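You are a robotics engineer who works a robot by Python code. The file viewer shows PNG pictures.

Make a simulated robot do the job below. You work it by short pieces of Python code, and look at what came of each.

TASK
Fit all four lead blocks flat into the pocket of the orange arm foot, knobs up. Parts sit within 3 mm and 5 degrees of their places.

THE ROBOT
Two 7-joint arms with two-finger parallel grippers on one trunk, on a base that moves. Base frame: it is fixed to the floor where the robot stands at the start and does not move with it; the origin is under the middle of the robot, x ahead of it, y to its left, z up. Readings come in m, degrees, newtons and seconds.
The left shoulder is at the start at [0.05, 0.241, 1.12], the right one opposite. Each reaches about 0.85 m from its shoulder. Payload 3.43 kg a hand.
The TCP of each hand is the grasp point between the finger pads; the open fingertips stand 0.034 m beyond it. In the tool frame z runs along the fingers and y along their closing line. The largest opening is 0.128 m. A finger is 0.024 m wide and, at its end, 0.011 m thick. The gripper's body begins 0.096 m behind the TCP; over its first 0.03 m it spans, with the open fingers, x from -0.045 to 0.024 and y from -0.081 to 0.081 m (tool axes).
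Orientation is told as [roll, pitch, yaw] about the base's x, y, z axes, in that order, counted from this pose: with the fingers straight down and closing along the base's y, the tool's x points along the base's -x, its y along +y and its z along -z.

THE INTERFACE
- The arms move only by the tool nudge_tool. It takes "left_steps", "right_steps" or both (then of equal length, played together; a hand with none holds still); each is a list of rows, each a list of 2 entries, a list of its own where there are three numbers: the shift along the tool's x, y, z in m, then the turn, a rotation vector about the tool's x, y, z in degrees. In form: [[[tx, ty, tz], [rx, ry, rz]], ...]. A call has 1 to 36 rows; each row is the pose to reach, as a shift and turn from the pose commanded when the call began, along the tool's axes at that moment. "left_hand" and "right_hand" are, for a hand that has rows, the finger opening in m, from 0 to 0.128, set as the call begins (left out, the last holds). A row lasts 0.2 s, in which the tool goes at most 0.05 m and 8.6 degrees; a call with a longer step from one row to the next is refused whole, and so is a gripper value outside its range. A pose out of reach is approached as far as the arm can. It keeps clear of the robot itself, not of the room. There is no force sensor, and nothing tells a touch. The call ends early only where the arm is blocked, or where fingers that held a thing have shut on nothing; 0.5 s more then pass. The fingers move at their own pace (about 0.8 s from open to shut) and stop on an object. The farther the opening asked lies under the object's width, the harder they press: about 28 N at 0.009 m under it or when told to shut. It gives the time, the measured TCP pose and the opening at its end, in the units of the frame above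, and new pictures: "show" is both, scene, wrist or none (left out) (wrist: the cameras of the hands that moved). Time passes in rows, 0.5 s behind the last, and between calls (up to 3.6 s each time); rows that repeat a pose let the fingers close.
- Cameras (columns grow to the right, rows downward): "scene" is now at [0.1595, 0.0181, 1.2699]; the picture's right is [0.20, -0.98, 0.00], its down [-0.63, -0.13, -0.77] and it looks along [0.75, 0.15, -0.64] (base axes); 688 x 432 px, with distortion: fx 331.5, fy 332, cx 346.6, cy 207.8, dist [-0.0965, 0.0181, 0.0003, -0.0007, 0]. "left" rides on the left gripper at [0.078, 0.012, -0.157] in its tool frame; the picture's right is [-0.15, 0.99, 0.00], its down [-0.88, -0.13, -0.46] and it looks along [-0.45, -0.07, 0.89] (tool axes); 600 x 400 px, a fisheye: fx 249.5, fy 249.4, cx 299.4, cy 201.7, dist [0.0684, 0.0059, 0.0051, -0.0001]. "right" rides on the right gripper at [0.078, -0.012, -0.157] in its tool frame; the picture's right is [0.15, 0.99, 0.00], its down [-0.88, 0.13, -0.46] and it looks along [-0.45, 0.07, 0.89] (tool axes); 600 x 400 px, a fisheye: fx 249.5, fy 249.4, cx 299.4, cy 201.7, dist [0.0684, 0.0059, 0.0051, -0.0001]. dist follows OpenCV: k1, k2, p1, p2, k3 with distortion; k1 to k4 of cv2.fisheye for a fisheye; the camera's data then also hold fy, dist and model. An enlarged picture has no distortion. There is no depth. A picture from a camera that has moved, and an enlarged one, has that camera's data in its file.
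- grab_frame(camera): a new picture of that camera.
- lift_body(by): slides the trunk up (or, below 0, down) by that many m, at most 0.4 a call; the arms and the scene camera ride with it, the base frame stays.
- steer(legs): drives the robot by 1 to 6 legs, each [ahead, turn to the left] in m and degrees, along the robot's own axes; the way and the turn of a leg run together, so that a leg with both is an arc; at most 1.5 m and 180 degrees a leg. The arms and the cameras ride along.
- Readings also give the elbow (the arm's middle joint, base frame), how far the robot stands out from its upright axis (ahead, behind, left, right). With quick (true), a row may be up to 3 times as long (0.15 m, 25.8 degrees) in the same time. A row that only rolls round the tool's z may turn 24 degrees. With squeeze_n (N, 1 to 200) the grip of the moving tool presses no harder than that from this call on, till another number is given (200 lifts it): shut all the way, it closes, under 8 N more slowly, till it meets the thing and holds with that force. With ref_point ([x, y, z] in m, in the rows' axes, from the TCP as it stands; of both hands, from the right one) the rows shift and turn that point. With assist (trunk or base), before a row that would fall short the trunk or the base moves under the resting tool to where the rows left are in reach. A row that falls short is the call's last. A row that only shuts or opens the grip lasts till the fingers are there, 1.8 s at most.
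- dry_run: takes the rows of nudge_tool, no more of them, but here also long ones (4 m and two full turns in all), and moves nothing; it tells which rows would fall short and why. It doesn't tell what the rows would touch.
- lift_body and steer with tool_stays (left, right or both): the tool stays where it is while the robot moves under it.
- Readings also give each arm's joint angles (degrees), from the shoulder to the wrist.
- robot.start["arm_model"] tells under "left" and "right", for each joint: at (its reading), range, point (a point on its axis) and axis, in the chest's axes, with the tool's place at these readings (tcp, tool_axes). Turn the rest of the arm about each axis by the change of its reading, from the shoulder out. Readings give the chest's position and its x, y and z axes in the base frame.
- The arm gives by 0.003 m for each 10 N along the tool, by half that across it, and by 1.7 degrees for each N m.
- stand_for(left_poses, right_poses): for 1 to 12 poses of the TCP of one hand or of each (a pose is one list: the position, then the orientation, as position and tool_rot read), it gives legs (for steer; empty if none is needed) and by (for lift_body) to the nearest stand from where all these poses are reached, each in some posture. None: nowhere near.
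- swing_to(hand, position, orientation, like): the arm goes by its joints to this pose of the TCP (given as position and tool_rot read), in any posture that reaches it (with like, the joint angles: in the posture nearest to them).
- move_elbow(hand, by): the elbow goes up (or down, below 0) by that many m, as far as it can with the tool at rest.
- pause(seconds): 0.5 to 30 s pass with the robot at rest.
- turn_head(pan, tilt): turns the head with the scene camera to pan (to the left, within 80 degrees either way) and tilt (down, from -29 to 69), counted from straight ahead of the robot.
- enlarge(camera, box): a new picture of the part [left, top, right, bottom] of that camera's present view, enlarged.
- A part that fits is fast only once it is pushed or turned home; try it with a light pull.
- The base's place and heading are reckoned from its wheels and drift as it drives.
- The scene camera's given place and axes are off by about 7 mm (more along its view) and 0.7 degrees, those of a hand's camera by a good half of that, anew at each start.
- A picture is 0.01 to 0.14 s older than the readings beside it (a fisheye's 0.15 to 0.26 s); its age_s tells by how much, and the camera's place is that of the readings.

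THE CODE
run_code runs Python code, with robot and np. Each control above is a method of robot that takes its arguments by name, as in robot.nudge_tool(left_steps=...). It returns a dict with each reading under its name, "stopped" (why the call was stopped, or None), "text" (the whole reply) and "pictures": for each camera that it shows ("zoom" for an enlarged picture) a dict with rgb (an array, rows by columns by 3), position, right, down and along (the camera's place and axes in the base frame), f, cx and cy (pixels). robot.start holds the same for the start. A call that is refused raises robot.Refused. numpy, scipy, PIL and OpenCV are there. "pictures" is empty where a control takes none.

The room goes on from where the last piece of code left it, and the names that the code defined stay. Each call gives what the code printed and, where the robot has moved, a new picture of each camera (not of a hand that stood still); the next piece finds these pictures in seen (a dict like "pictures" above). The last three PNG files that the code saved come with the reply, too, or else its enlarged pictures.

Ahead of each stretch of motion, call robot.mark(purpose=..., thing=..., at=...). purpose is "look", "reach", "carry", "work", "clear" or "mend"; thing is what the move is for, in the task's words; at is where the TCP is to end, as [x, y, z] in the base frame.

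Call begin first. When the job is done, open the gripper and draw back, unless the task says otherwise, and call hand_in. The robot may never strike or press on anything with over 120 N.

Request:
begin()

```text
The code runs in /workdir/runs/start0.
time_s: 0.0
left_position: [0.3668, 0.3654, 1.0595]
left_tool_rot: [-0.1, 0.0, 0.0]
left_finger_gap: 0.1279
left_joint angles: [-12.5, 119.5, 28.4, 110.1, 121.7, -92.1, 31.3]
left_elbow: [0.1021, 0.5023, 1.2724]
right_position: [0.4382, -0.0503, 1.0757]
right_tool_rot: [0.0, 0.1, 0.0]
right_finger_gap: 0.1282
right_joint angles: [101.8, 16.1, -70.2, 86.3, -79.2, 113.3, -105.5]
right_elbow: [0.3466, -0.3083, 1.1892]
trunk travel left (down, up): [-0.291, 0.11]
robot x, y, heading: [0.0002, -0.001, 0.1]
stands out: [0.483, 0.28, 0.58, 0.376]
chest position: [-0.0, 0.0001, 1.119]
chest axes: [[1.0, 0.0, 0.0], [0.0, 1.0, 0.0], [0.0, 0.0, 1.0]]
head pan, tilt: [11.4, 40.0]
at 0 s; pictures: scene, right, left
```

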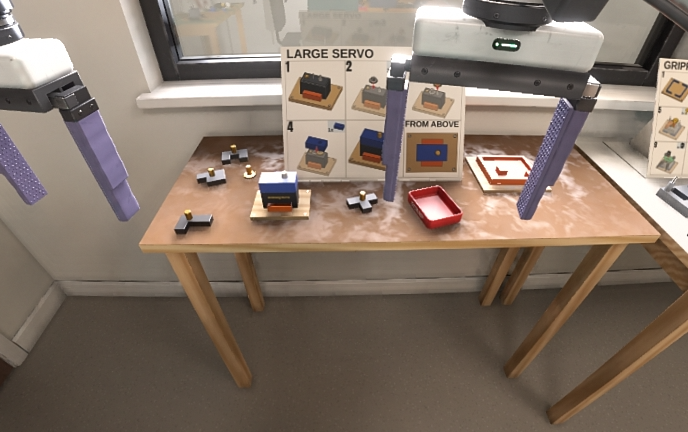

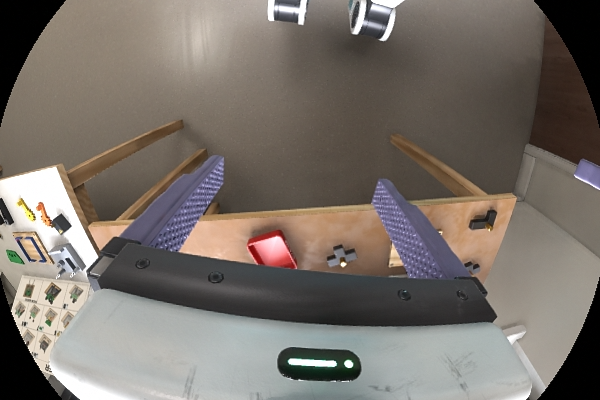

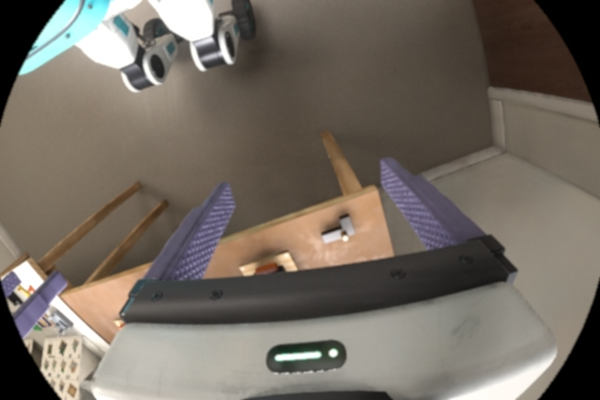

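```python
import numpy as np, cv2
from PIL import Image
print(robot.start.keys())
print(robot.start['arm_model'])
for k,v in robot.start['pictures'].items():
    print(k,{a:b for a,b in v.items() if a!='rgb'})
z1=robot.enlarge(camera='scene',box=[160,130,290,250])
z2=robot.enlarge(camera='scene',box=[450,135,560,205])
z3=robot.enlarge(camera='scene',box=[320,170,410,230])
print(z1['text'])
print({a:b for a,b in z1['pictures']['zoom'].items() if a!='rgb'}, z1['pictures']['zoom']['rgb'].shape)
```

```text
dict_keys(['stopped', 'text', 'time_s', 'left_position', 'left_tool_rot', 'left_finger_gap', 'left_joint angles', 'left_elbow', 'right_position', 'right_tool_rot', 'right_finger_gap', 'right_joint angles', 'right_elbow', 'trunk travel left (down, up)', 'robot x, y, heading', 'stands out', 'chest position', 'chest axes', 'head pan, tilt', 'pictures', 'arm_model'])
{'left': {'at': [-12.45, 119.5, 28.44, 110.1, 121.71, -92.1, 31.32], 'range': [[-66.0, 170.0], [-23.0, 147.0], [-147.0, 147.0], [2.0, 144.0], [-164.0, 164.0], [-115.0, 115.0], [-172.0, 172.0]], 'point': [[0.05, 0.1768, 0.0], [0.05, 0.2412, 0.0], [0.0599, 0.3221, 0.0447], [0.1019, 0.5063, 0.1534], [0.1923, 0.4711, 0.1674], [0.3665, 0.3652, 0.1749], [0.3665, 0.3652, 0.1199]], 'axis': [[0.0, -1.0, 0.0], [0.9765, 0.0, -0.2156], [-0.1062, -0.8704, -0.4808], [0.3001, 0.433, -0.85], [-0.8538, 0.5194, -0.0369], [-0.5197, -0.8543, -0.0003], [-0.0003, -0.0002, 1.0]], 'slides': [False, False, False, False, False, False, False], 'tcp': [0.3666, 0.3652, -0.0611], 'tool_axes': [[-1.0, -0.0002, -0.0003], [-0.0002, 1.0, 0.0002], [0.0003, 0.0002, -1.0]]}, 'right': {'at': [101.83, 16.1, -70.2, 86.33, -79.22, 113.34, -105.5], 'range': [[-66.0, 170.0], [-23.0, 147.0], [-147.0, 147.0], [2.0, 144.0], [-164.0, 164.0], [-115.0, 115.0],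 [-172.0, 172.0]], 'point': [[0.05, -0.1767, 0.0], [0.05, -0.2411, 0.0], [0.1375, -0.2669, 0.0183], [0.3452, -0.309, 0.0688], [0.3873, -0.2308, 0.1103], [0.4375, -0.0504, 0.1913], [0.4375, -0.0504, 0.1363]], 'axis': [[0.0, -1.0, 0.0], [0.2051, 0.0, -0.9787], [0.9404, -0.2773, 0.197], [-0.2849, -0.3254, 0.9016], [0.2457, 0.8844, 0.3968], [-0.9635, 0.2679, -0.0004], [0.0006, 0.0006, -1.0]], 'slides': [False, False, False, False, False, False, False], 'tcp': [0.4376, -0.0503, -0.0447], 'tool_axes': [[-1.0, 0.0006, -0.0006], [0.0006, 1.0, 0.0006], [0.0006, 0.0006, -1.0]]}}
scene {'position': array([0.1595, 0.0181, 1.2699]), 'right': array([ 0.1982, -0.9802,  0.    ]), 'down': array([-0.6295, -0.1273, -0.7665]), 'along': array([ 0.7513,  0.1519, -0.6423]), 'f': 331.5, 'cx': 346.6, 'cy': 207.8, 'fy': 332.0, 'dist': array([-0.0965,  0.0181,  0.0003, -0.0007,  0.    ]), 'model': 'radial', 'age_s': 0.092}
right {'position': array([ 0.3601, -0.061 ,  1.2297]), 'right': array([-0.1464,  0.9892, -0.    ]), 'down': array([0.88  , 0.1302, 0.4569]), 'along': array([ 0.4521,  0.0669, -0.8895]), 'f': 249.5, 'cx': 299.4, 'cy': 201.7, 'fy': 249.4, 'dist': array([ 0.0684,  0.0059,  0.0051, -0.0001]), 'model': 'fisheye', 'age_s': 0.197}
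left {'position': array([0.2898, 0.3769, 1.2156]), 'right': array([ 1.454e-01,  9.894e-01, -3.000e-04]), 'down': array([ 0.8807, -0.1293,  0.4558]), 'along': array([ 0.4508, -0.0666, -0.8901]), 'f': 249.5, 'cx': 299.4, 'cy': 201.7, 'fy': 249.4, 'dist': array([ 0.0684,  0.0059,  0.0051, -0.0001]), 'model': 'fisheye', 'age_s': 0.205}
3.49 times; it has an f, cx and cy of its own
{'position': array([0.1595, 0.0181, 1.2699]), 'right': array([ 0.1982, -0.9802,  0.    ]), 'down': array([-0.6295, -0.1273, -0.7665]), 'along': array([ 0.7513,  0.1519, -0.6423]), 'f': 1157.9, 'cx': 780.6, 'cy': 281.3, 'age_s': 0.092} (433, 688, 3)
at 0 s; pictures: 002_zoom.png, 003_zoom.png, 004_zoom.png
```

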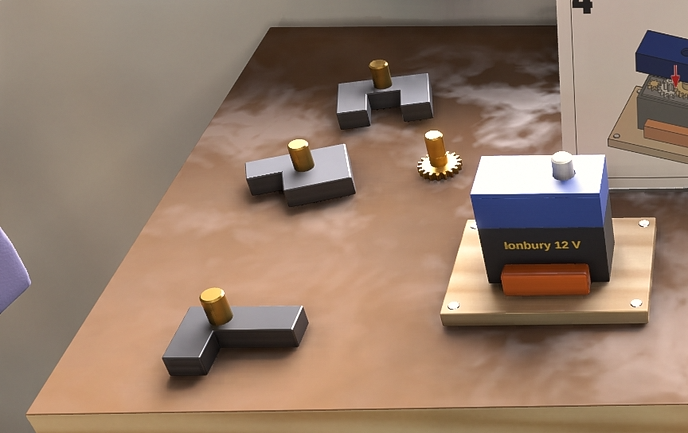

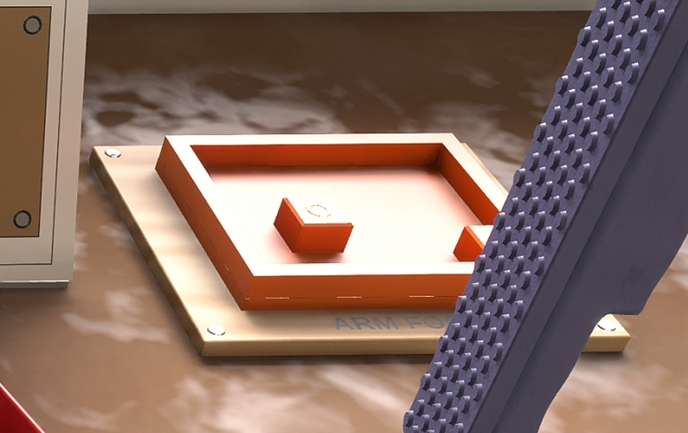

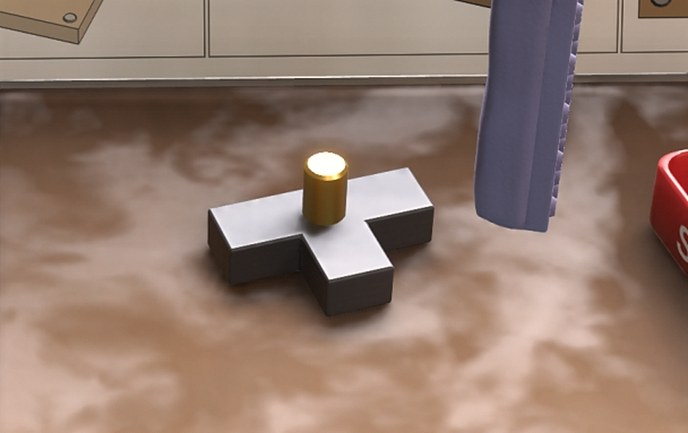

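```python
S0=robot.start['pictures']
def Z(cam,box):
    return robot.enlarge(camera=cam,box=box)['pictures']['zoom']
zU=Z('scene',[205,135,265,175])
zP=Z('scene',[182,157,242,197])
zL=Z('scene',[164,202,224,242])
zT=z3['pictures']['zoom']; zF=z2['pictures']['zoom']
for z in (zU,zP,zL,zT,zF): print(z['f'],z['cx'],z['cy'])
```

```text
3471.0 1531.2 778.3
3486.9 1787.0 547.4
3494.9 1989.5 62.6
2382.9 210.5 272.9
1913.3 -603.1 444.6
at 0 s; pictures: 005_zoom.png, 006_zoom.png, 007_zoom.png
```

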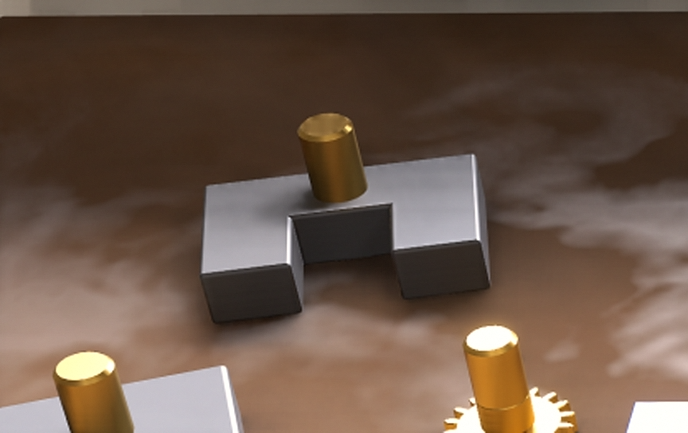

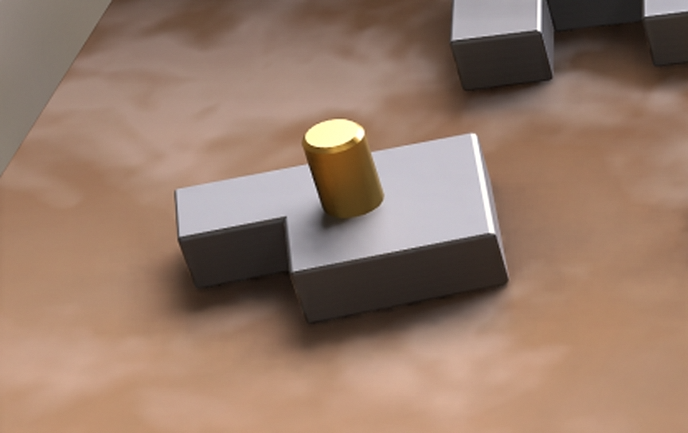

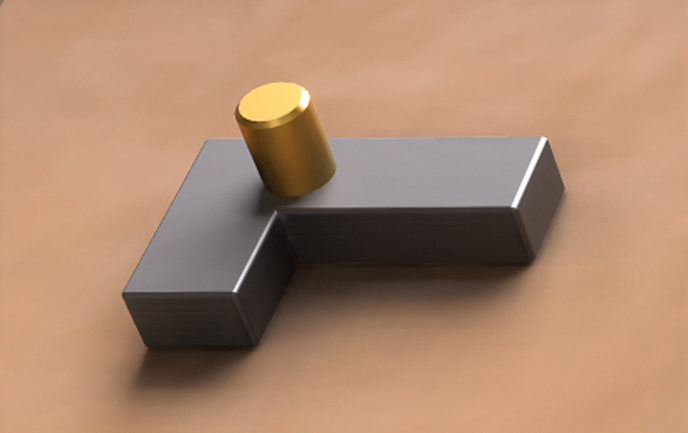

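```python
rT=Z('right',[312,237,372,277])
rL=Z('right',[455,200,515,240])
lL=Z('left',[309,211,369,251])
for z in (rT,rL,lL): print({a:b for a,b in z.items() if a!='rgb'}, z['rgb'].shape)
```

```text
{'position': array([ 0.3601, -0.061 ,  1.2297]), 'right': array([-0.1464,  0.9892, -0.    ]), 'down': array([0.88  , 0.1302, 0.4569]), 'along': array([ 0.4521,  0.0669, -0.8895]), 'f': 2238.3, 'cx': -98.4, 'cy': -214.2, 'age_s': 0.197} (600, 600, 3)
{'position': array([ 0.3601, -0.061 ,  1.2297]), 'right': array([-0.1464,  0.9892, -0.    ]), 'down': array([0.88  , 0.1302, 0.4569]), 'along': array([ 0.4521,  0.0669, -0.8895]), 'f': 1538.5, 'cx': -1070.2, 'cy': 157.9, 'age_s': 0.197} (600, 600, 3)
{'position': array([0.2898, 0.3769, 1.2156]), 'right': array([ 1.454e-01,  9.894e-01, -3.000e-04]), 'down': array([ 0.8807, -0.1293,  0.4558]), 'along': array([ 0.4508, -0.0666, -0.8901]), 'f': 2238.3, 'cx': -65.5, 'cy': 29.6, 'age_s': 0.205} (600, 600, 3)
at 0 s; pictures: 008_zoom.png, 009_zoom.png, 010_zoom.png
```

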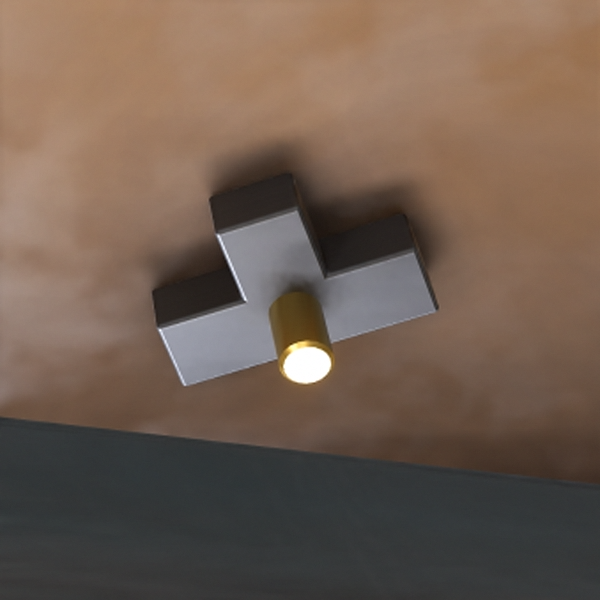

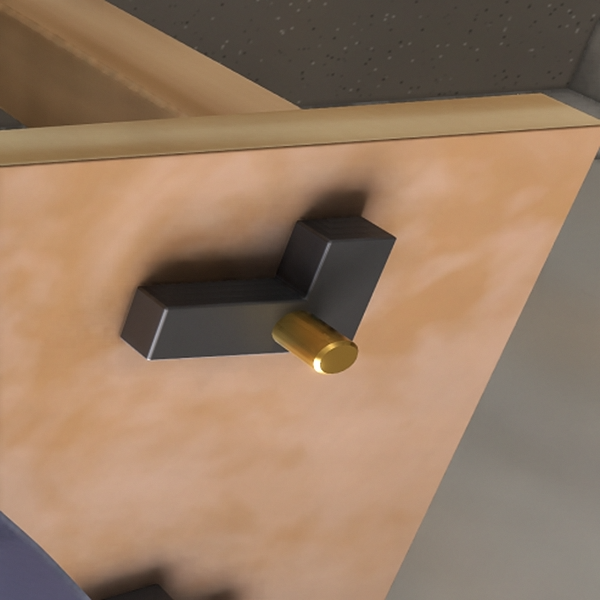

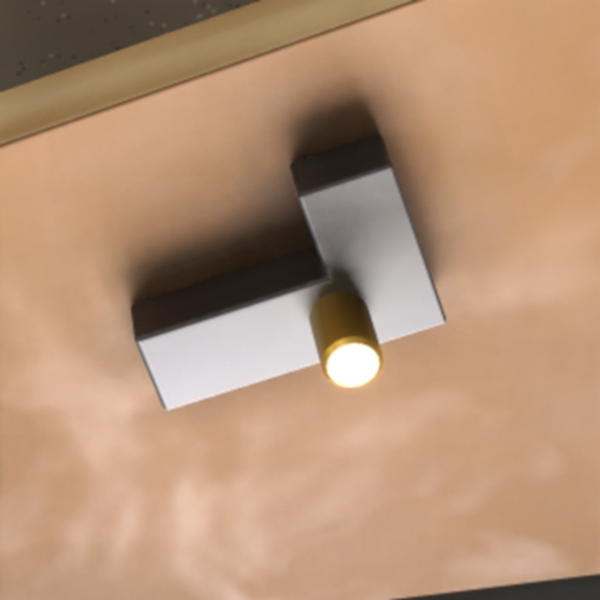

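```python
np.set_printoptions(precision=4,suppress=True,linewidth=160)
def ray(p,u,v):
    if 'model' in p and p.get('dist') is not None:
        K=np.array([[p['f'],0,p['cx']],[0,p['fy'],p['cy']],[0,0,1.]])
        pt=np.array([[[u,v]]],float)
        if p['model']=='fisheye':
            x,y=cv2.fisheye.undistortPoints(pt,K,np.array(p['dist'],float))[0,0]
        else:
            x,y=cv2.undistortPointsIter(pt,K,np.array(p['dist'],float),None,None,(3,100,1e-9))[0,0]
    else:
        x=(u-p['cx'])/p['f']; y=(v-p['cy'])/p['f']
    d=x*np.array(p['right'])+y*np.array(p['down'])+np.array(p['along'])
    return np.array(p['position'],float),d/np.linalg.norm(d)
def tri(*rs):
    A=np.zeros((3,3));b=np.zeros(3)
    for o,d in rs:
        M=np.eye(3)-np.outer(d,d);A+=M;b+=M@o
    x=np.linalg.solve(A,b)
    return x,[round(float(np.linalg.norm(np.cross(x-o,d))),4) for o,d in rs]
def onz(p,u,v,z):
    o,d=ray(p,u,v);return o+d*(z-o[2])/d[2]
print('T knob',tri(ray(zT,326,162),ray(rT,307,365)))
print('L knob',tri(ray(zL,272,102),ray(rL,337,357),ray(lL,352,365)))
print('L knob rl',tri(ray(rL,337,357),ray(lL,352,365)))
print('L c1',tri(ray(zL,545,138),ray(rL,149,359),ray(lL,167,409)))
print('L c2',tri(ray(zL,123,294),ray(rL,396,237),ray(lL,391,166)))
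print('L c2 bottom',tri(ray(zL,146,347),ray(rL,361,216),ray(lL,380,136)))
print('T c',tri(ray(zT,208,209),ray(rT,438,310)))
print('T c',tri(ray(zT,409,167),ray(rT,185,386)))
```

```text
T knob (array([0.6797, 0.0828, 0.8621]), [0.0107, 0.0107])
L knob (array([0.5719, 0.4212, 0.839 ]), [0.0128, 0.0117, 0.0023])
L knob rl (array([0.5742, 0.4227, 0.8261]), [0.0038, 0.0038])
L c1 (array([0.5915, 0.3828, 0.8202]), [0.0126, 0.0116, 0.0023])
L c2 (array([0.5358, 0.4342, 0.822 ]), [0.0124, 0.0115, 0.0021])
L c2 bottom (array([0.5359, 0.4343, 0.8089]), [0.0123, 0.0117, 0.0018])
T c (array([0.6774, 0.1159, 0.8417]), [0.0109, 0.0109])
T c (array([0.7009, 0.0618, 0.8483]), [0.0104, 0.0104])
at 0 s; pictures: none, as the robot has not moved
```

```python
def proj(p,X):
    X=np.atleast_2d(np.asarray(X,float))-np.array(p['position'])
    c=np.stack([X@np.array(p['right']),X@np.array(p['down']),X@np.array(p['along'])],1)
    x=c[:,0]/c[:,2];y=c[:,1]/c[:,2]
    if p.get('dist') is not None:
        k=p['dist']
        if p['model']=='fisheye':
            rr=np.hypot(c[:,0],c[:,1]);th=np.arctan2(rr,c[:,2])
            td=th*(1+k[0]*th**2+k[1]*th**4+k[2]*th**6+k[3]*th**8)
            x=c[:,0]/np.maximum(rr,1e-12)*td;y=c[:,1]/np.maximum(rr,1e-12)*td
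        else:
            r2=x*x+y*y;g=1+k[0]*r2+k[1]*r2**2+k[4]*r2**3
            x,y=x*g+2*k[2]*x*y+k[3]*(r2+2*x*x),y*g+k[2]*(r2+2*y*y)+2*k[3]*x*y
        return np.stack([p['f']*x+p['cx'],p['fy']*y+p['cy']],1)
    return np.stack([p['f']*x+p['cx'],p['f']*y+p['cy']],1)
def ortho(p,z,x0,x1,y0,y1,res):
    xs=np.arange(x1,x0,-res);ys=np.arange(y1,y0,-res)
    XX,YY=np.meshgrid(xs,ys,indexing='ij')
    uv=proj(p,np.stack([XX.ravel(),YY.ravel(),np.full(XX.size,z)],1)).astype(np.float32)
    return cv2.remap(np.ascontiguousarray(p['rgb']),uv[:,0].reshape(XX.shape),uv[:,1].reshape(XX.shape),cv2.INTER_CUBIC)
im=ortho(S0['scene'],0.805,0.3,1.3,-0.8,0.8,0.0015)
for x in np.arange(0.4,1.3,0.1):
    r=int((1.3-x)/0.0015);cv2.line(im,(0,r),(im.shape[1],r),(0,255,0),1);cv2.putText(im,'%.1f'%x,(0,r),0,0.4,(255,255,0))
for y in np.arange(-0.7,0.8,0.1):
    c=int((0.8-y)/0.0015);cv2.line(im,(c,0),(c,im.shape[0]),(0,255,0),1);cv2.putText(im,'%.1f'%y,(c,12),0,0.4,(255,255,0))
Image.fromarray(im).save('top.png')
zt=0.82
for n,z,pts in (('U',zU,[(206,186),(475,154),(481,240),(394,251),(391,203),(288,216),(291,264),(201,275)]),
                ('P',zP,[(175,190),(475,133),(497,233),(291,272),(286,216),(178,238)]),
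                ('L',zL,[(206,140),(546,137),(515,208),(277,211),(236,293),(123,294)]),
                ('T',zT,[(208,209),(409,167),(433,205),(366,220),(394,266),(328,281),(302,234),(229,249)]),
                ('Fin',zF,[(190,145),(443,143),(253,264)]),('Fout',zF,[(165,135),(453,133),(249,277)])):
    P=np.array([onz(z,u,v,zt if n[0]!='F' else 0.835)[:2] for u,v in pts]);print(n);print(P)
    d=np.roll(P,-1,0)-P;print(np.linalg.norm(d,axis=1),np.degrees(np.arctan2(d[:,1],d[:,0])))
print([onz(zF,u,v,0.835) for u,v in [(285,197),(304,224),(353,223),(466,226)]])
b=Z('left',[10,0,280,140]); Image.fromarray(b['rgb']).save('body.png')
c=Z('scene',[270,35,480,195]); Image.fromarray(c['rgb']).save('card.png')
```

```text
U
[[0.8482 0.5   ]
 [0.8768 0.44  ]
 [0.8376 0.4205]
 [0.8285 0.4394]
 [0.8498 0.4503]
 [0.8388 0.4728]
 [0.8179 0.4614]
 [0.8088 0.4806]]
[0.0664 0.0437 0.0209 0.0239 0.025  0.0238 0.0212 0.0439] [ -64.5566 -153.543   115.7847   27.2853  116.062  -151.5067  115.2941   26.2148]
P
[[0.7375 0.5114]
 [0.7729 0.4555]
 [0.7362 0.431 ]
 [0.7132 0.4686]
 [0.7329 0.481 ]
 [0.7202 0.5003]]
[0.0662 0.0441 0.0441 0.0233 0.0231 0.0205] [ -57.6244 -146.2913  121.4543   32.2779  123.5083   32.7164]
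L
[[0.5937 0.4612]
 [0.6076 0.3966]
 [0.5876 0.3919]
 [0.5778 0.436 ]
 [0.5558 0.4306]
 [0.5514 0.4511]]
[0.0661 0.0206 0.0451 0.0226 0.0209 0.0434] [ -77.7979 -166.9065  102.5089 -166.3835  102.1667   13.4833]
T
[[0.7152 0.1312]
 [0.7481 0.0742]
 [0.7307 0.0645]
 [0.7194 0.0834]
 [0.6996 0.0721]
 [0.6889 0.09  ]
 [0.709  0.1012]
 [0.6977 0.1213]]
[0.0658 0.02   0.022  0.0229 0.0209 0.0229 0.023  0.0201] [ -59.9877 -150.8087  120.8104 -150.2756  120.6079   29.1217  119.3402   29.5503]
Fin
[[ 0.9356 -0.1772]
 [ 0.9592 -0.2854]
 [ 0.8458 -0.1915]]
[0.1108 0.1473 0.091 ] [-77.7057 140.3625   9.0701]
Fout
[[ 0.9422 -0.1674]
 [ 0.969  -0.2915]
 [ 0.836  -0.1887]]
[0.127  0.1681 0.1083] [-77.8042 142.2885  11.3662]
[array([ 0.9   , -0.2114,  0.835 ]), array([ 0.8801, -0.216 ,  0.835 ]), array([ 0.8849, -0.2358,  0.835 ]), array([ 0.8917, -0.2808,  0.835 ])]
at 0 s; pictures: top.png, body.png, card.png
```

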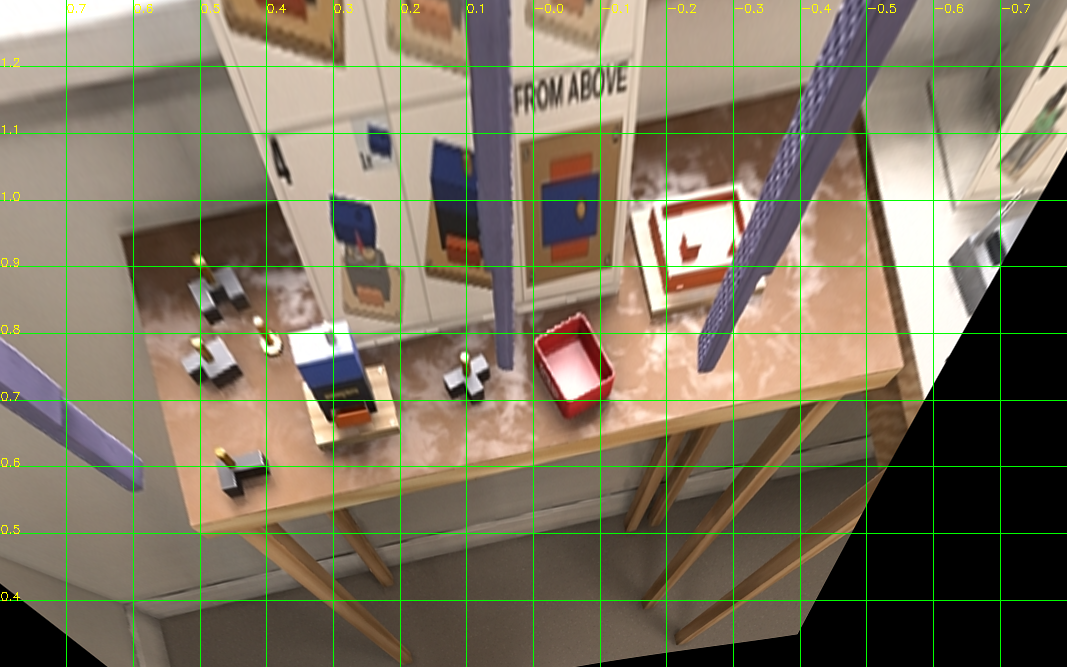

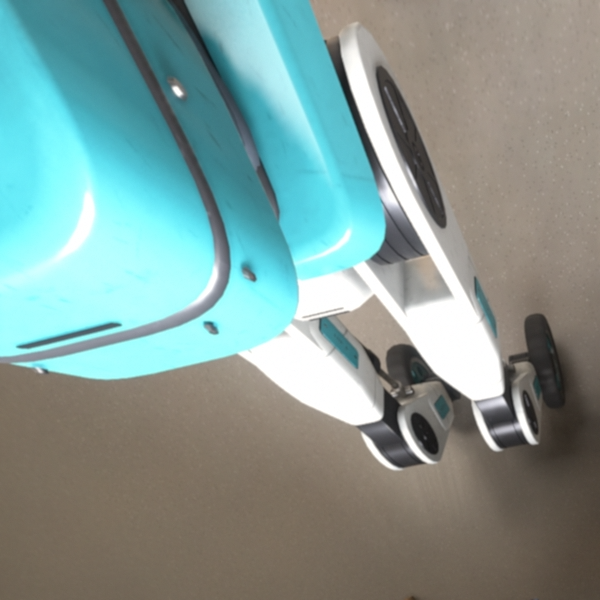

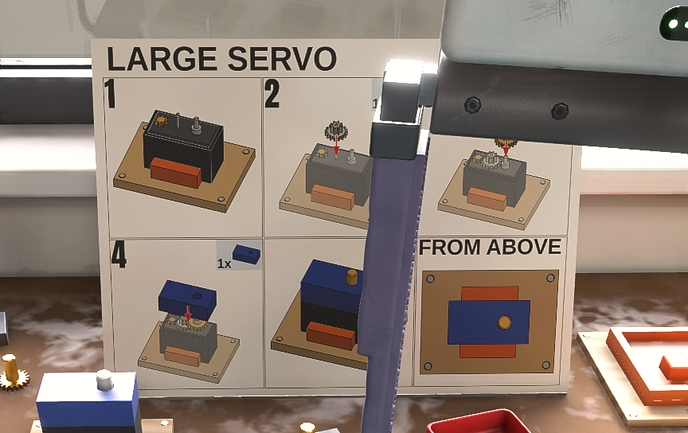

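```python
import itertools
# cells (i right, j up) seen from above
SH={'U':[(0,1),(1,1),(2,1),(0,0),(2,0)],'P':[(0,1),(1,1),(2,1),(1,0),(2,0)],'L':[(0,1),(1,1),(2,1),(0,0)],'T':[(0,1),(1,1),(2,1),(1,0)]}
def rot(c,k):
    for _ in range(k): c=[(-j,i) for i,j in c]
    mi=min(i for i,j in c);mj=min(j for i,j in c)
    return [(i-mi,j-mj) for i,j in c]
def solve(posts):
    free={(i,j) for i in range(5) for j in range(4)}-set(posts)
    out=[]
    def rec(free,names,acc):
        if not names: out.append(acc);return
        n=names[0]
        for k in range(4):
            c=rot(SH[n],k)
            for a in range(5):
                for b in range(4):
                    s={(i+a,j+b) for i,j in c}
                    if s<=free: rec(free-s,names[1:],acc+[(n,k,a,b,s)])
    rec(free,list(SH),[])
    return out
def show(sol):
    for j in range(3,-1,-1):
        print(' '.join(next((n for n,k,a,b,s in sol if (i,j) in s),'#') for i in range(5)))
    print([(n,k,a,b) for n,k,a,b,s in sol])
for posts in ([(1,1),(4,0)],[(1,1),(4,1)],[(1,1),(3,0)]):
    print(posts)
    for s in solve(posts): show(s)
print(robot.stand_for(left_poses=[[0.85,0.465,0.86,0,0,0],[0.9,-0.24,0.87,0,0,0]])['text'])
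print(robot.stand_for(right_poses=[[0.85,0.465,0.86,0,0,0],[0.9,-0.24,0.87,0,0,0]])['text'])
print(robot.stand_for(left_poses=[[0.85,0.465,0.86,0,0,0]],right_poses=[[0.9,-0.24,0.87,0,0,0]])['text'])
zF2=Z('scene',[470,145,545,192])
```

```text
[(1, 1), (4, 0)]
P P U U U
P P U T U
P # L T T
L L L T #
[('U', 0, 2, 2), ('P', 1, 0, 1), ('L', 2, 0, 0), ('T', 1, 3, 0)]
[(1, 1), (4, 1)]
[(1, 1), (3, 0)]
legs: [[0.0, -11.3], [0.3824, 0.0], [0.0, -18.7]]
by: 0.0
legs: [[0.0, 26.6], [0.3354, 0.0], [0.0, 33.4]]
by: 0.0
legs: [[0.375, 0.0]]
by: 0.0
at 0 s; pictures: scene, 016_zoom.png
```

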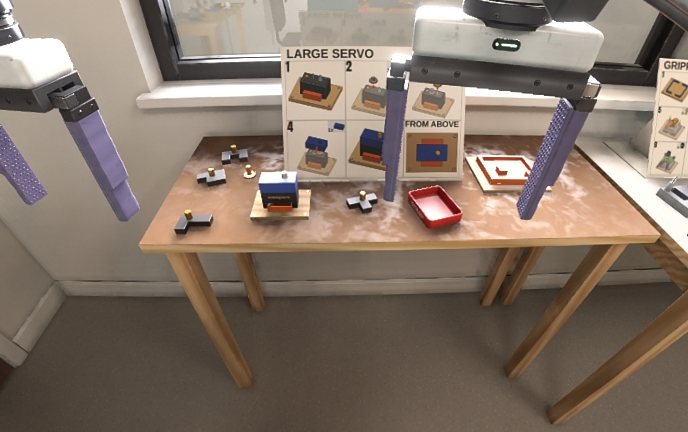

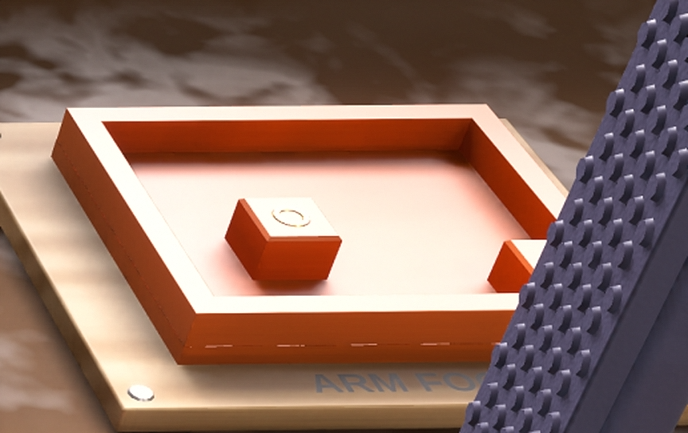

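```python
from scipy.spatial.transform import Rotation as Rot
from scipy.optimize import least_squares
zt0=0.80
A=onz(c,575,394,zt0);B=onz(c,150,396,zt0)
e=(B-A)/np.linalg.norm(B-A); n=np.array([e[1],-e[0],0]); print('card bottom',A,B,e,n)
BL=onz(c,120,396,zt0);print('BL',BL)
o,d=ray(c,92,38); t=((BL-o)@e)/(d@e); TL=o+t*d; print('TL',TL,'lean',(TL-BL)@n)
# rectangle check by lean
for lean in (10,15,20,25):
    up=np.array([0,0,1])*np.cos(np.radians(lean))+n*np.sin(np.radians(lean));nn=np.cross(e,up)
    P=[]
    for u,v in [(92,38),(118,372),(575,394),(582,150)]:
        o,d=ray(c,u,v);X=o+d*((A-o)@nn)/(d@nn);P.append([(X-A)@e,(X-A)@n,X[2]])
    print(lean,np.array(P).ravel())
print('table',[onz(S0['scene'],u,v,zt0) for u,v in [(139,244),(661,235),(203,136)]])
print('knee',tri(ray(S0['left'],215,62),ray(S0['right'],372,32)),tri(ray(S0['left'],143,85),ray(S0['right'],287,18)))
R0=np.diag([-1.,1,-1])
def Rtool(rpy): return Rot.from_euler('xyz',rpy,degrees=True).as_matrix()@R0
def rel_rows(p0,Rm0,poses):
    return [[(Rm0.T@(np.array(p)-p0)).tolist(),Rot.from_matrix(Rm0.T@Rm).as_rotvec(degrees=True).tolist()] for p,Rm in poses]
def to_robot(st,p,yaw):
    th=np.radians(st[2]);d=np.array(p[:2])-st[:2]
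    return [d[0]*np.cos(th)+d[1]*np.sin(th),-d[0]*np.sin(th)+d[1]*np.cos(th),p[2]],Rtool([0,0,yaw-st[2]])
p0=np.array(robot.start['left_position']);Rm0=Rtool(robot.start['left_tool_rot'])
seq=[([0.72,0.10,0.96],30),([0.72,0.10,0.85],30),([0.72,0.10,0.96],30),([0.78,-0.2,0.96],80),([0.90,-0.265,0.92],102),([0.90,-0.265,0.865],102),([0.91,-0.2,0.865],102),([0.945,-0.255,0.865],102),([0.78,-0.2,1.0],80),([0.7,0.1,1.0],60),([0.745,0.475,1.0],32),([0.745,0.475,0.85],32),([0.855,0.466,0.85],60),([0.855,0.466,0.85],116),([0.59,0.44,0.95],0),([0.59,0.44,0.85],-78)]
for st in ([0.33,-0.12,-30],[0.36,-0.14,-20],[0.30,-0.10,-45]):
    st=np.array(st,float)
    r=robot.dry_run(left_steps=rel_rows(p0,Rm0,[to_robot(st,p,y) for p,y in seq]))
    print(st,r['text'])
print(r.keys())
```

```text
card bottom [ 0.8715 -0.1372  0.8   ] [0.7884 0.2568 0.8   ] [-0.2061  0.9785  0.    ] [0.9785 0.2061 0.    ]
BL [0.7828 0.2846 0.8   ]
TL [0.8598 0.3009 1.0925] lean 0.07870506337258408
10 [0.4263 0.0527 1.0988 0.4307 0.0043 0.8244 0.     0.     0.8    0.0337 0.0383 1.017 ]
15 [ 0.4309  0.0784  1.0926  0.4311  0.0062  0.8231  0.     -0.      0.8     0.0269  0.0564  1.0105]
20 [ 0.4355  0.1043  1.0865  0.4314  0.008   0.8219 -0.      0.      0.8     0.0202  0.0743  1.0041]
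25 [0.4402 0.1306 1.0802 0.4318 0.0097 0.8208 0.     0.     0.8    0.0134 0.0922 0.9976]
table [array([0.5147, 0.5176, 0.8   ]), array([ 0.7551, -0.5611,  0.8   ]), array([0.9575, 0.6285, 0.8   ])]
knee (array([0.1753, 0.1323, 0.4257]), [0.0065, 0.0065]) (array([ 0.1827, -0.1232,  0.4394]), [0.0055, 0.0055])
[  0.33  -0.12 -30.  ] left hand would fall short: row 5, 6, 7, 8, 9, 11, 12, 15, 16 (row 5: joint 2, 7 at its end (1 is at the shoulder); short by 0.106 m and 17.0 degrees; another posture of the arm reaches the last pose; with assist the robot looks for a place from which the rows are in reach)
[  0.36  -0.14 -20.  ] left hand would fall short: row 4, 5, 6, 7, 8, 9, 11, 12, 15, 16 (row 4: joint 1, 2 at its end (1 is at the shoulder); short by 0.03 m and 5.0 degrees; another posture of the arm reaches the last pose; with assist the robot looks for a place from which the rows are in reach)
[  0.3  -0.1 -45. ] left hand would fall short: row 2, 3, 11, 15, 16 (row 2: joint 4 at its end (1 is at the shoulder); short by 0.049 m and 0.0 degrees; another posture of the arm reaches the last pose; with assist the robot looks for a place from which the rows are in reach)
dict_keys(['stopped', 'text', 'left hand would fall short', 'pictures'])
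at 0 s; pictures: scene
```

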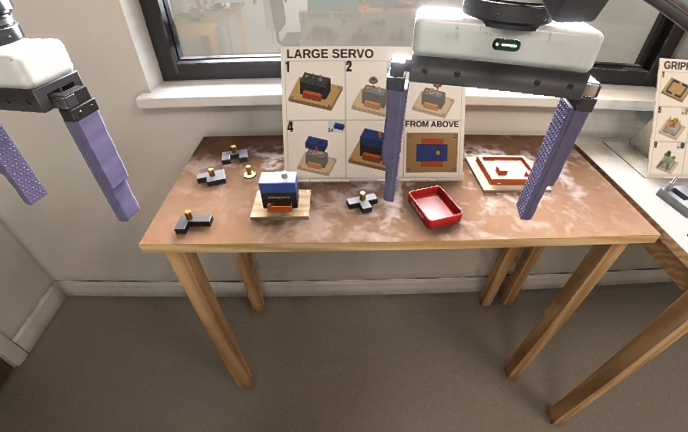

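```python
AM=robot.start['arm_model']
def fk(side,q,full=False):
    m=AM[side];R=np.eye(3);t=np.zeros(3);pts=[];axs=[]
    for i in range(7):
        a=np.array(m['axis'][i]);a=a/np.linalg.norm(a);p=np.array(m['point'][i])
        pts.append(R@p+t);axs.append(R@a)
        Ri=Rot.from_rotvec(a*np.radians(q[i]-m['at'][i])).as_matrix()
        t=t+R@(p-Ri@p);R=R@Ri
    P=R@np.array(m['tcp'])+t;Rm=R@np.array(m['tool_axes']).T
    return (P,Rm,np.array(pts),np.array(axs)) if full else (P,Rm)
def ik(side,P,Rm,q0,qref=None,iters=60,w=0.1):
    m=AM[side];lo,hi=np.array(m['range']).T;q=np.array(q0,float)
    for it in range(iters):
        p,R,pts,axs=fk(side,q,True)
        e=np.r_[P-p,0.3*Rot.from_matrix(Rm@R.T).as_rotvec()]
        J=np.r_[np.cross(axs,p-pts).T,0.3*axs.T]
        Jp=J.T@np.linalg.inv(J@J.T+1e-4*np.eye(6))
        dq=np.degrees(Jp@e)
        if it<iters-8:
            s=(q-(lo+hi)/2)/((hi-lo)/2)
            g=-s**5*20
            dq+=w*(np.eye(7)-Jp@J)@g
        mx=np.abs(dq).max()
        if mx>10:dq*=10/mx
        q=np.clip(q+dq,lo,hi)
    p,R,pts,axs=fk(side,q,True)
    return q,np.linalg.norm(P-p)+0.3*np.linalg.norm(Rot.from_matrix(Rm@R.T).as_rotvec()),pts[3]
for q in ([100,30,70,90,80,110,100],[100,30,-70,90,-80,110,-100],[100,30,-70,90,100,-110,80]):
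    P,Rm,pts,_=fk('left',q,True);print(q,P,Rm[:,2],pts[3],Rot.from_matrix(Rm@R0).as_euler('xyz',degrees=True))
```

```text
[100, 30, 70, 90, 80, 110, 100] [ 0.1725  0.6464 -0.1037] [ 0.0345 -0.0858 -0.9957] [0.3039 0.4125 0.0517] [-4.954   1.9058 42.917 ]
[100, 30, -70, 90, -80, 110, -100] [ 0.4674  0.1274 -0.0515] [ 0.0299 -0.0775 -0.9965] [0.3224 0.3799 0.0551] [-4.747  -0.4067 16.2051]
[100, 30, -70, 90, 100, -110, 80] [ 0.4675  0.1275 -0.0516] [ 0.0299 -0.0773 -0.9966] [0.3224 0.3799 0.0551] [-4.7349 -0.408  16.2044]
at 0 s; pictures: none, as the robot has not moved
```

```python
import time
# margin map of wrist positions (tool vertical) by sampling the first 4 joints
def fk_batch(side,Q):
    m=AM[side];N=len(Q);R=np.tile(np.eye(3),(N,1,1));t=np.zeros((N,3))
    for i in range(4):
        a=np.array(m['axis'][i]);a=a/np.linalg.norm(a);p=np.array(m['point'][i])
        if i==3: el=R@p+t
        Ri=Rot.from_rotvec(np.outer(np.radians(Q[:,i]-m['at'][i]),a)).as_matrix()
        t=t+np.einsum('nij,nj->ni',R,p-Ri@p);R=R@Ri
    return el,R@np.array(m['point'][5])+t,R@np.array(m['axis'][4])
rng=np.random.default_rng(0)
def mmap(side,branch,dz):
    lo,hi=np.array(AM[side]['range'])[:4].T.copy()
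    l2,h2=lo.copy(),hi.copy()
    if branch==0: h2[1]=85;l2[0]=40
    else: l2[1]=95;h2[0]=120
    Q=rng.uniform(l2,h2,(1500000,4))
    el,w,ax=fk_batch(side,Q)
    j6=np.degrees(np.arccos(np.clip(ax[:,2]*(1 if side=='left' else -1),-1,1)))
    mg=np.minimum(np.minimum(Q-lo,hi-Q).min(1),115-j6)
    mg=np.minimum(mg,Q[:,3]-25)
    out={}
    for z in dz:
        ok=(np.abs(w[:,2]-z)<0.012)&(el[:,2]>z-0.10)&(mg>0)
        G=np.full((70,90),-1.)
        np.maximum.at(G,(((w[ok,0]+0.7)/0.02).astype(int),((w[ok,1]+0.9)/0.02).astype(int)),mg[ok]);out[z]=G
    return out
t0=time.time()
MM={b:mmap('left',b,[-0.13,-0.03,0.06]) for b in (0,1)}
print(time.time()-t0)
rows=[]
for b in (0,1):
    rr=[]
    for z,G in MM[b].items():
        g=np.clip(G[::-1,::-1]/30*255,0,255).astype(np.uint8)[:45,:70]
        g=cv2.applyColorMap(cv2.resize(g,None,fx=6,fy=6,interpolation=0),cv2.COLORMAP_JET)[...,::-1].copy()
        for k in range(0,70,5): cv2.line(g,(k*6,0),(k*6,270),(255,255,255) if k==45 else (90,90,90));cv2.line(g,(0,k*6),(420,k*6),(255,255,255) if k==35 else (90,90,90))
        rr.append(g)
    rows.append(np.hstack(rr))
Image.fromarray(np.vstack(rows)).save('mm.png')
```

```text
3.9024105072021484
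at 0 s; pictures: mm.png
```

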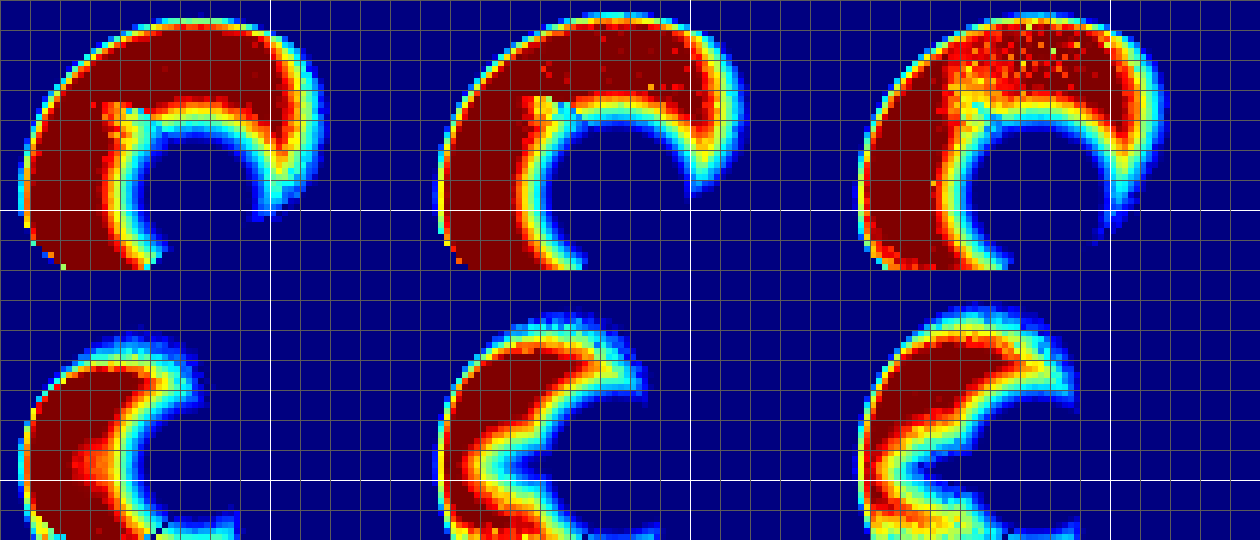

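```python
TA=np.radians(12.0);nU=np.array([np.cos(TA),np.sin(TA)]);eV=np.array([-np.sin(TA),np.cos(TA)])
def uv(u,v,z): return [*(u*nU+v*eV),z]
pr=np.array(robot.start['right_position']);Rr=Rtool(robot.start['right_tool_rot'])
def dry_mirror(st,seq,lift):
    poses=[]
    for p,y in seq:
        q,_=to_robot(st,p,y);poses.append(([q[0],-q[1],q[2]-lift],Rtool([0,0,-(y-st[2])])))
    return robot.dry_run(right_steps=rel_rows(pr,Rr,poses))['text']
def dry_left(st,seq,lift):
    poses=[]
    for p,y in seq:
        q,R=to_robot(st,p,y);q[2]-=lift;poses.append((q,R))
    return robot.dry_run(left_steps=rel_rows(p0,Rm0,poses))['text']
H=0.975
def cyc(b,yb,pl,yp,y0=102):
    a=[(uv(0.83,-0.44,0.93),y0),(uv(0.76,-0.3,H),y0+(yb-y0)*0.2),(uv(0.76,-0.06,H),(y0+yb)/2),(uv(min(0.76,b[0]+0.03),0.18,H),y0+(yb-y0)*0.8),(uv(*b,0.93),yb),(uv(*b,0.85),yb)]
    a+=[(uv(*b,0.93),yb),(uv(min(0.76,b[0]+0.03),0.18,H),yp+(yb-yp)*0.8),(uv(0.76,-0.06,H),(yp+yb)/2),(uv(0.76,-0.3,H),yp+(yb-yp)*0.2),(uv(*pl,0.93),yp),(uv(*pl,0.865),yp)]
    return a
for st,lift in (([0.363,-0.158,-23.5],0.10),([0.363,-0.158,-23.5],0.0),([0.40,-0.18,-12],0.10)):
    st=np.array(st);print(st,lift)
    print(' T',dry_mirror(st,[(uv(0.74,-0.056,H),30),(uv(0.724,-0.056,0.85),30),(uv(0.74,-0.056,0.93),30),(uv(0.76,-0.3,0.93),80),(uv(0.82,-0.447,0.93),102),(uv(0.82,-0.447,0.865),102)],lift))
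    print(' U',dry_mirror(st,cyc((0.931,0.278),116,(0.866,-0.447),102),lift))
    print(' P',dry_mirror(st,cyc((0.827,0.31),32,(0.85,-0.387),102),lift))
    print(' L',dry_mirror(st,cyc((0.667,0.303),282,(0.80,-0.41),102),lift))
for st,lift in (([0.28,-0.11,-47],0.10),([0.27,-0.09,-55],0.10)):
    st=np.array(st);print('branch1',st,lift)
    print(' T',dry_left(st,[(uv(0.74,-0.056,H),30),(uv(0.724,-0.056,0.85),30),(uv(0.74,-0.056,0.93),30),(uv(0.76,-0.3,0.93),80),(uv(0.82,-0.447,0.93),102),(uv(0.82,-0.447,0.865),102)],lift))
    print(' U',dry_left(st,cyc((0.931,0.278),116,(0.866,-0.447),102),lift))
    print(' P',dry_left(st,cyc((0.827,0.31),32,(0.85,-0.387),102),lift))
    print(' L',dry_left(st,cyc((0.667,0.303),-78,(0.80,-0.41),102),lift))
print([onz(S0['right'],u,v,0.8) for u,v in [(62,165),(0,178),(90,223),(517,194)]])
```

```text
[  0.363  -0.158 -23.5  ] 0.1
 T every row is in reach
 U every row is in reach
 P every row is in reach
 L right hand would fall short: row 3, 4, 5, 6, 7, 8, 9, 10 (row 3: joint 7 at its end (1 is at the shoulder); short by 0.08 m and 102.0 degrees; another posture of the arm reaches the last pose; with assist the robot looks for a place from which the rows are in reach)
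[  0.363  -0.158 -23.5  ] 0.0
 T right hand would fall short: row 2 (row 2: joint 4 at its end (1 is at the shoulder); short by 0.021 m and 0.0 degrees; another posture of the arm reaches the last pose; with assist the robot looks for a place from which the rows are in reach)
 U every row is in reach
 P every row is in reach
 L right hand would fall short: row 3, 4, 5, 6, 7, 8, 9, 10 (row 3: joint 7 at its end (1 is at the shoulder); short by 0.078 m and 99.0 degrees; another posture of the arm reaches the last pose; with assist the robot looks for a place from which the rows are in reach)
[  0.4   -0.18 -12.  ] 0.1
 T every row is in reach
 U every row is in reach
 P every row is in reach
 L right hand would fall short: row 3, 4, 5, 6, 7, 8, 9, 10 (row 3: joint 7 at its end (1 is at the shoulder); short by 0.077 m and 101.0 degrees; another posture of the arm reaches the last pose; with assist the robot looks for a place from which the rows are in reach)
branch1 [  0.28  -0.11 -47.  ] 0.1
 T every row is in reach
 U left hand would fall short: row 4, 5, 9, 12 (row 4: joint 2 at its end (1 is at the shoulder); short by 0.128 m and 3.0 degrees; another posture of the arm reaches the last pose; with assist the robot looks for a place from which the rows are in reach)
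 P every row is in reach
 L every row is in reach
branch1 [  0.27  -0.09 -55.  ] 0.1
 T every row is in reach
 U left hand would fall short: row 4, 5, 8, 9, 10, 12 (row 4: joint 2 at its end (1 is at the shoulder); short by 0.201 m and 3.0 degrees; another posture of the arm reaches the last pose; with assist the robot looks for a place from which the rows are in reach)
 P left hand would fall short: row 4, 5, 6, 8, 9, 10 (row 4: joint 2 at its end (1 is at the shoulder); short by 0.201 m and 18.0 degrees; another posture of the arm reaches the last pose; with assist the robot looks for a place from which the rows are in reach)
 L every row is in reach
[array([ 0.5643, -0.5903,  0.8   ]), array([ 0.6291, -0.8974,  0.8   ]), array([ 0.7156, -0.5424,  0.8   ]), array([0.4824, 0.4802, 0.8   ])]
at 0 s; pictures: scene
```

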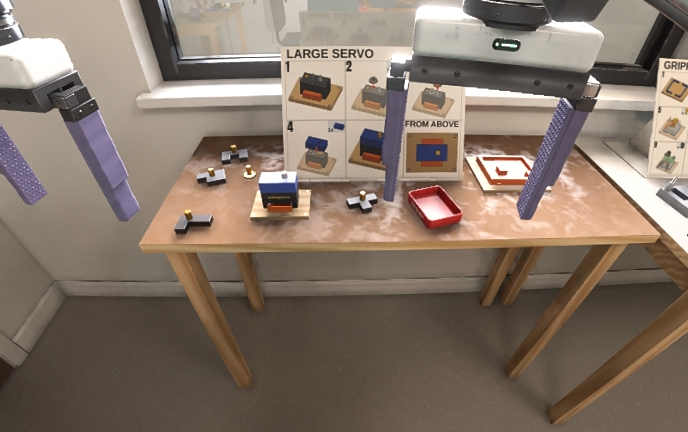

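```python
ST=np.array([0.363,-0.158,-23.5]);CH=np.array([0,0,1.219])
q=[130,55,-110,125,100,-100,60]
for nm,p,y in [('Thov',uv(0.75,-0.056,1.02),15),('T',uv(0.724,-0.056,0.85),15),('mid',uv(0.76,-0.3,0.95),60),('Tp',uv(0.82,-0.447,0.865),87),('Up',uv(0.866,-0.447,0.865),87),('Pp',uv(0.85,-0.387,0.865),87),('Lp',uv(0.80,-0.41,0.865),87),('mid',uv(0.76,-0.3,0.95),60),('mid',uv(0.76,-0.06,H),50),('mid',uv(0.76,0.18,H),30),('P',uv(0.827,0.31,0.85),17),('U',uv(0.931,0.278,0.85),101),('L0',uv(0.667,0.303,0.85),0),('L',uv(0.667,0.303,0.85),-93)]:
    P,Rm=to_robot(ST,p,y);q,err,el=ik('left',np.array(P)-CH,Rm,q,iters=120,w=0.3)
    print(nm,np.round(P,3),q.round(),round(err,4),el)
    if nm=='Thov': qT=q.copy();PT=P
f1=Z('left',[170,160,270,260]);f2=Z('left',[350,135,450,235])
for f,s in ((f1,-1),(f2,1)):
    X=[p0+Rm0@np.array([x,s*y,0.034]) for x in (-0.012,0.012) for y in (0.064,0.075)]
    print(proj(f,X))
```

```text
Thov [0.247 0.39  1.02 ] [ 68. 106. -62. 139.  99. -90.  73.] 0.0 [-0.0113  0.5436  0.0356]
T [0.226 0.375 0.85 ] [ 35.  98. -73. 138.  65. -60.  86.] 0.0 [0.04   0.5507 0.0249]
mid [0.397 0.197 0.95 ] [ 84.  50. -90. 117.  85. -88. 151.] 0.0 [ 0.2632  0.4662 -0.0211]
Tp [0.531 0.112 0.865] [ 67.  20. -74.  74.  67. -90. 161.] 0.0 [ 0.3252  0.3312 -0.1125]
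Up [0.569 0.139 0.865] [ 68.  18. -72.  63.  66. -90. 151.] 0.0 [ 0.33    0.3215 -0.108 ]
Pp [0.521 0.179 0.865] [ 63.  30. -70.  81.  66. -92. 157.] 0.0 [ 0.2995  0.3821 -0.12  ]
Lp [0.493 0.131 0.865] [ 57.  25. -63.  86.  59. -98. 163.] 0.0 [ 0.2967  0.3559 -0.15  ]
mid [0.397 0.197 0.95 ] [ 84.  50. -90. 117.  85. -88. 151.] 0.0 [ 0.2632  0.4662 -0.021 ]
mid [0.258 0.393 0.975] [ 58. 105. -64. 138.  91. -81. 108.] 0.0 [0.0033 0.5458 0.0392]
mid [0.118 0.588 0.975] [ 64. 136. -86. 117. 101. -69.  33.] 0.0 [-0.1382  0.4695  0.0948]
P [0.097 0.733 0.85 ] [  72.  114. -112.   74.  111.  -56.   -8.] 0.0 [-0.0573  0.5314  0.028 ]
U [0.201 0.767 0.85 ] [ 47.  95. -89.  53. 121. -60.  74.] 0.0 [0.0438 0.5517 0.0064]
L0 [-0.029  0.634  0.85 ] [  57.  134. -119.  100.  114.  -37.  -29.] 0.0 [-0.1266  0.4752  0.1028]
L [-0.029  0.634  0.85 ] [  62.  136. -119.  100.  109.  -41. -120.] 0.0 [-0.142   0.468   0.0905]
[[372.6728 260.0945]
 [306.3484 268.9517]
 [329.2964 121.868 ]
 [259.6092 131.6789]]
[[137.6628 304.5447]
 [205.711  295.4573]
 [137.1416 163.2544]
 [208.9751 153.1412]]
at 0 s; pictures: 043_zoom.png, 044_zoom.png
```

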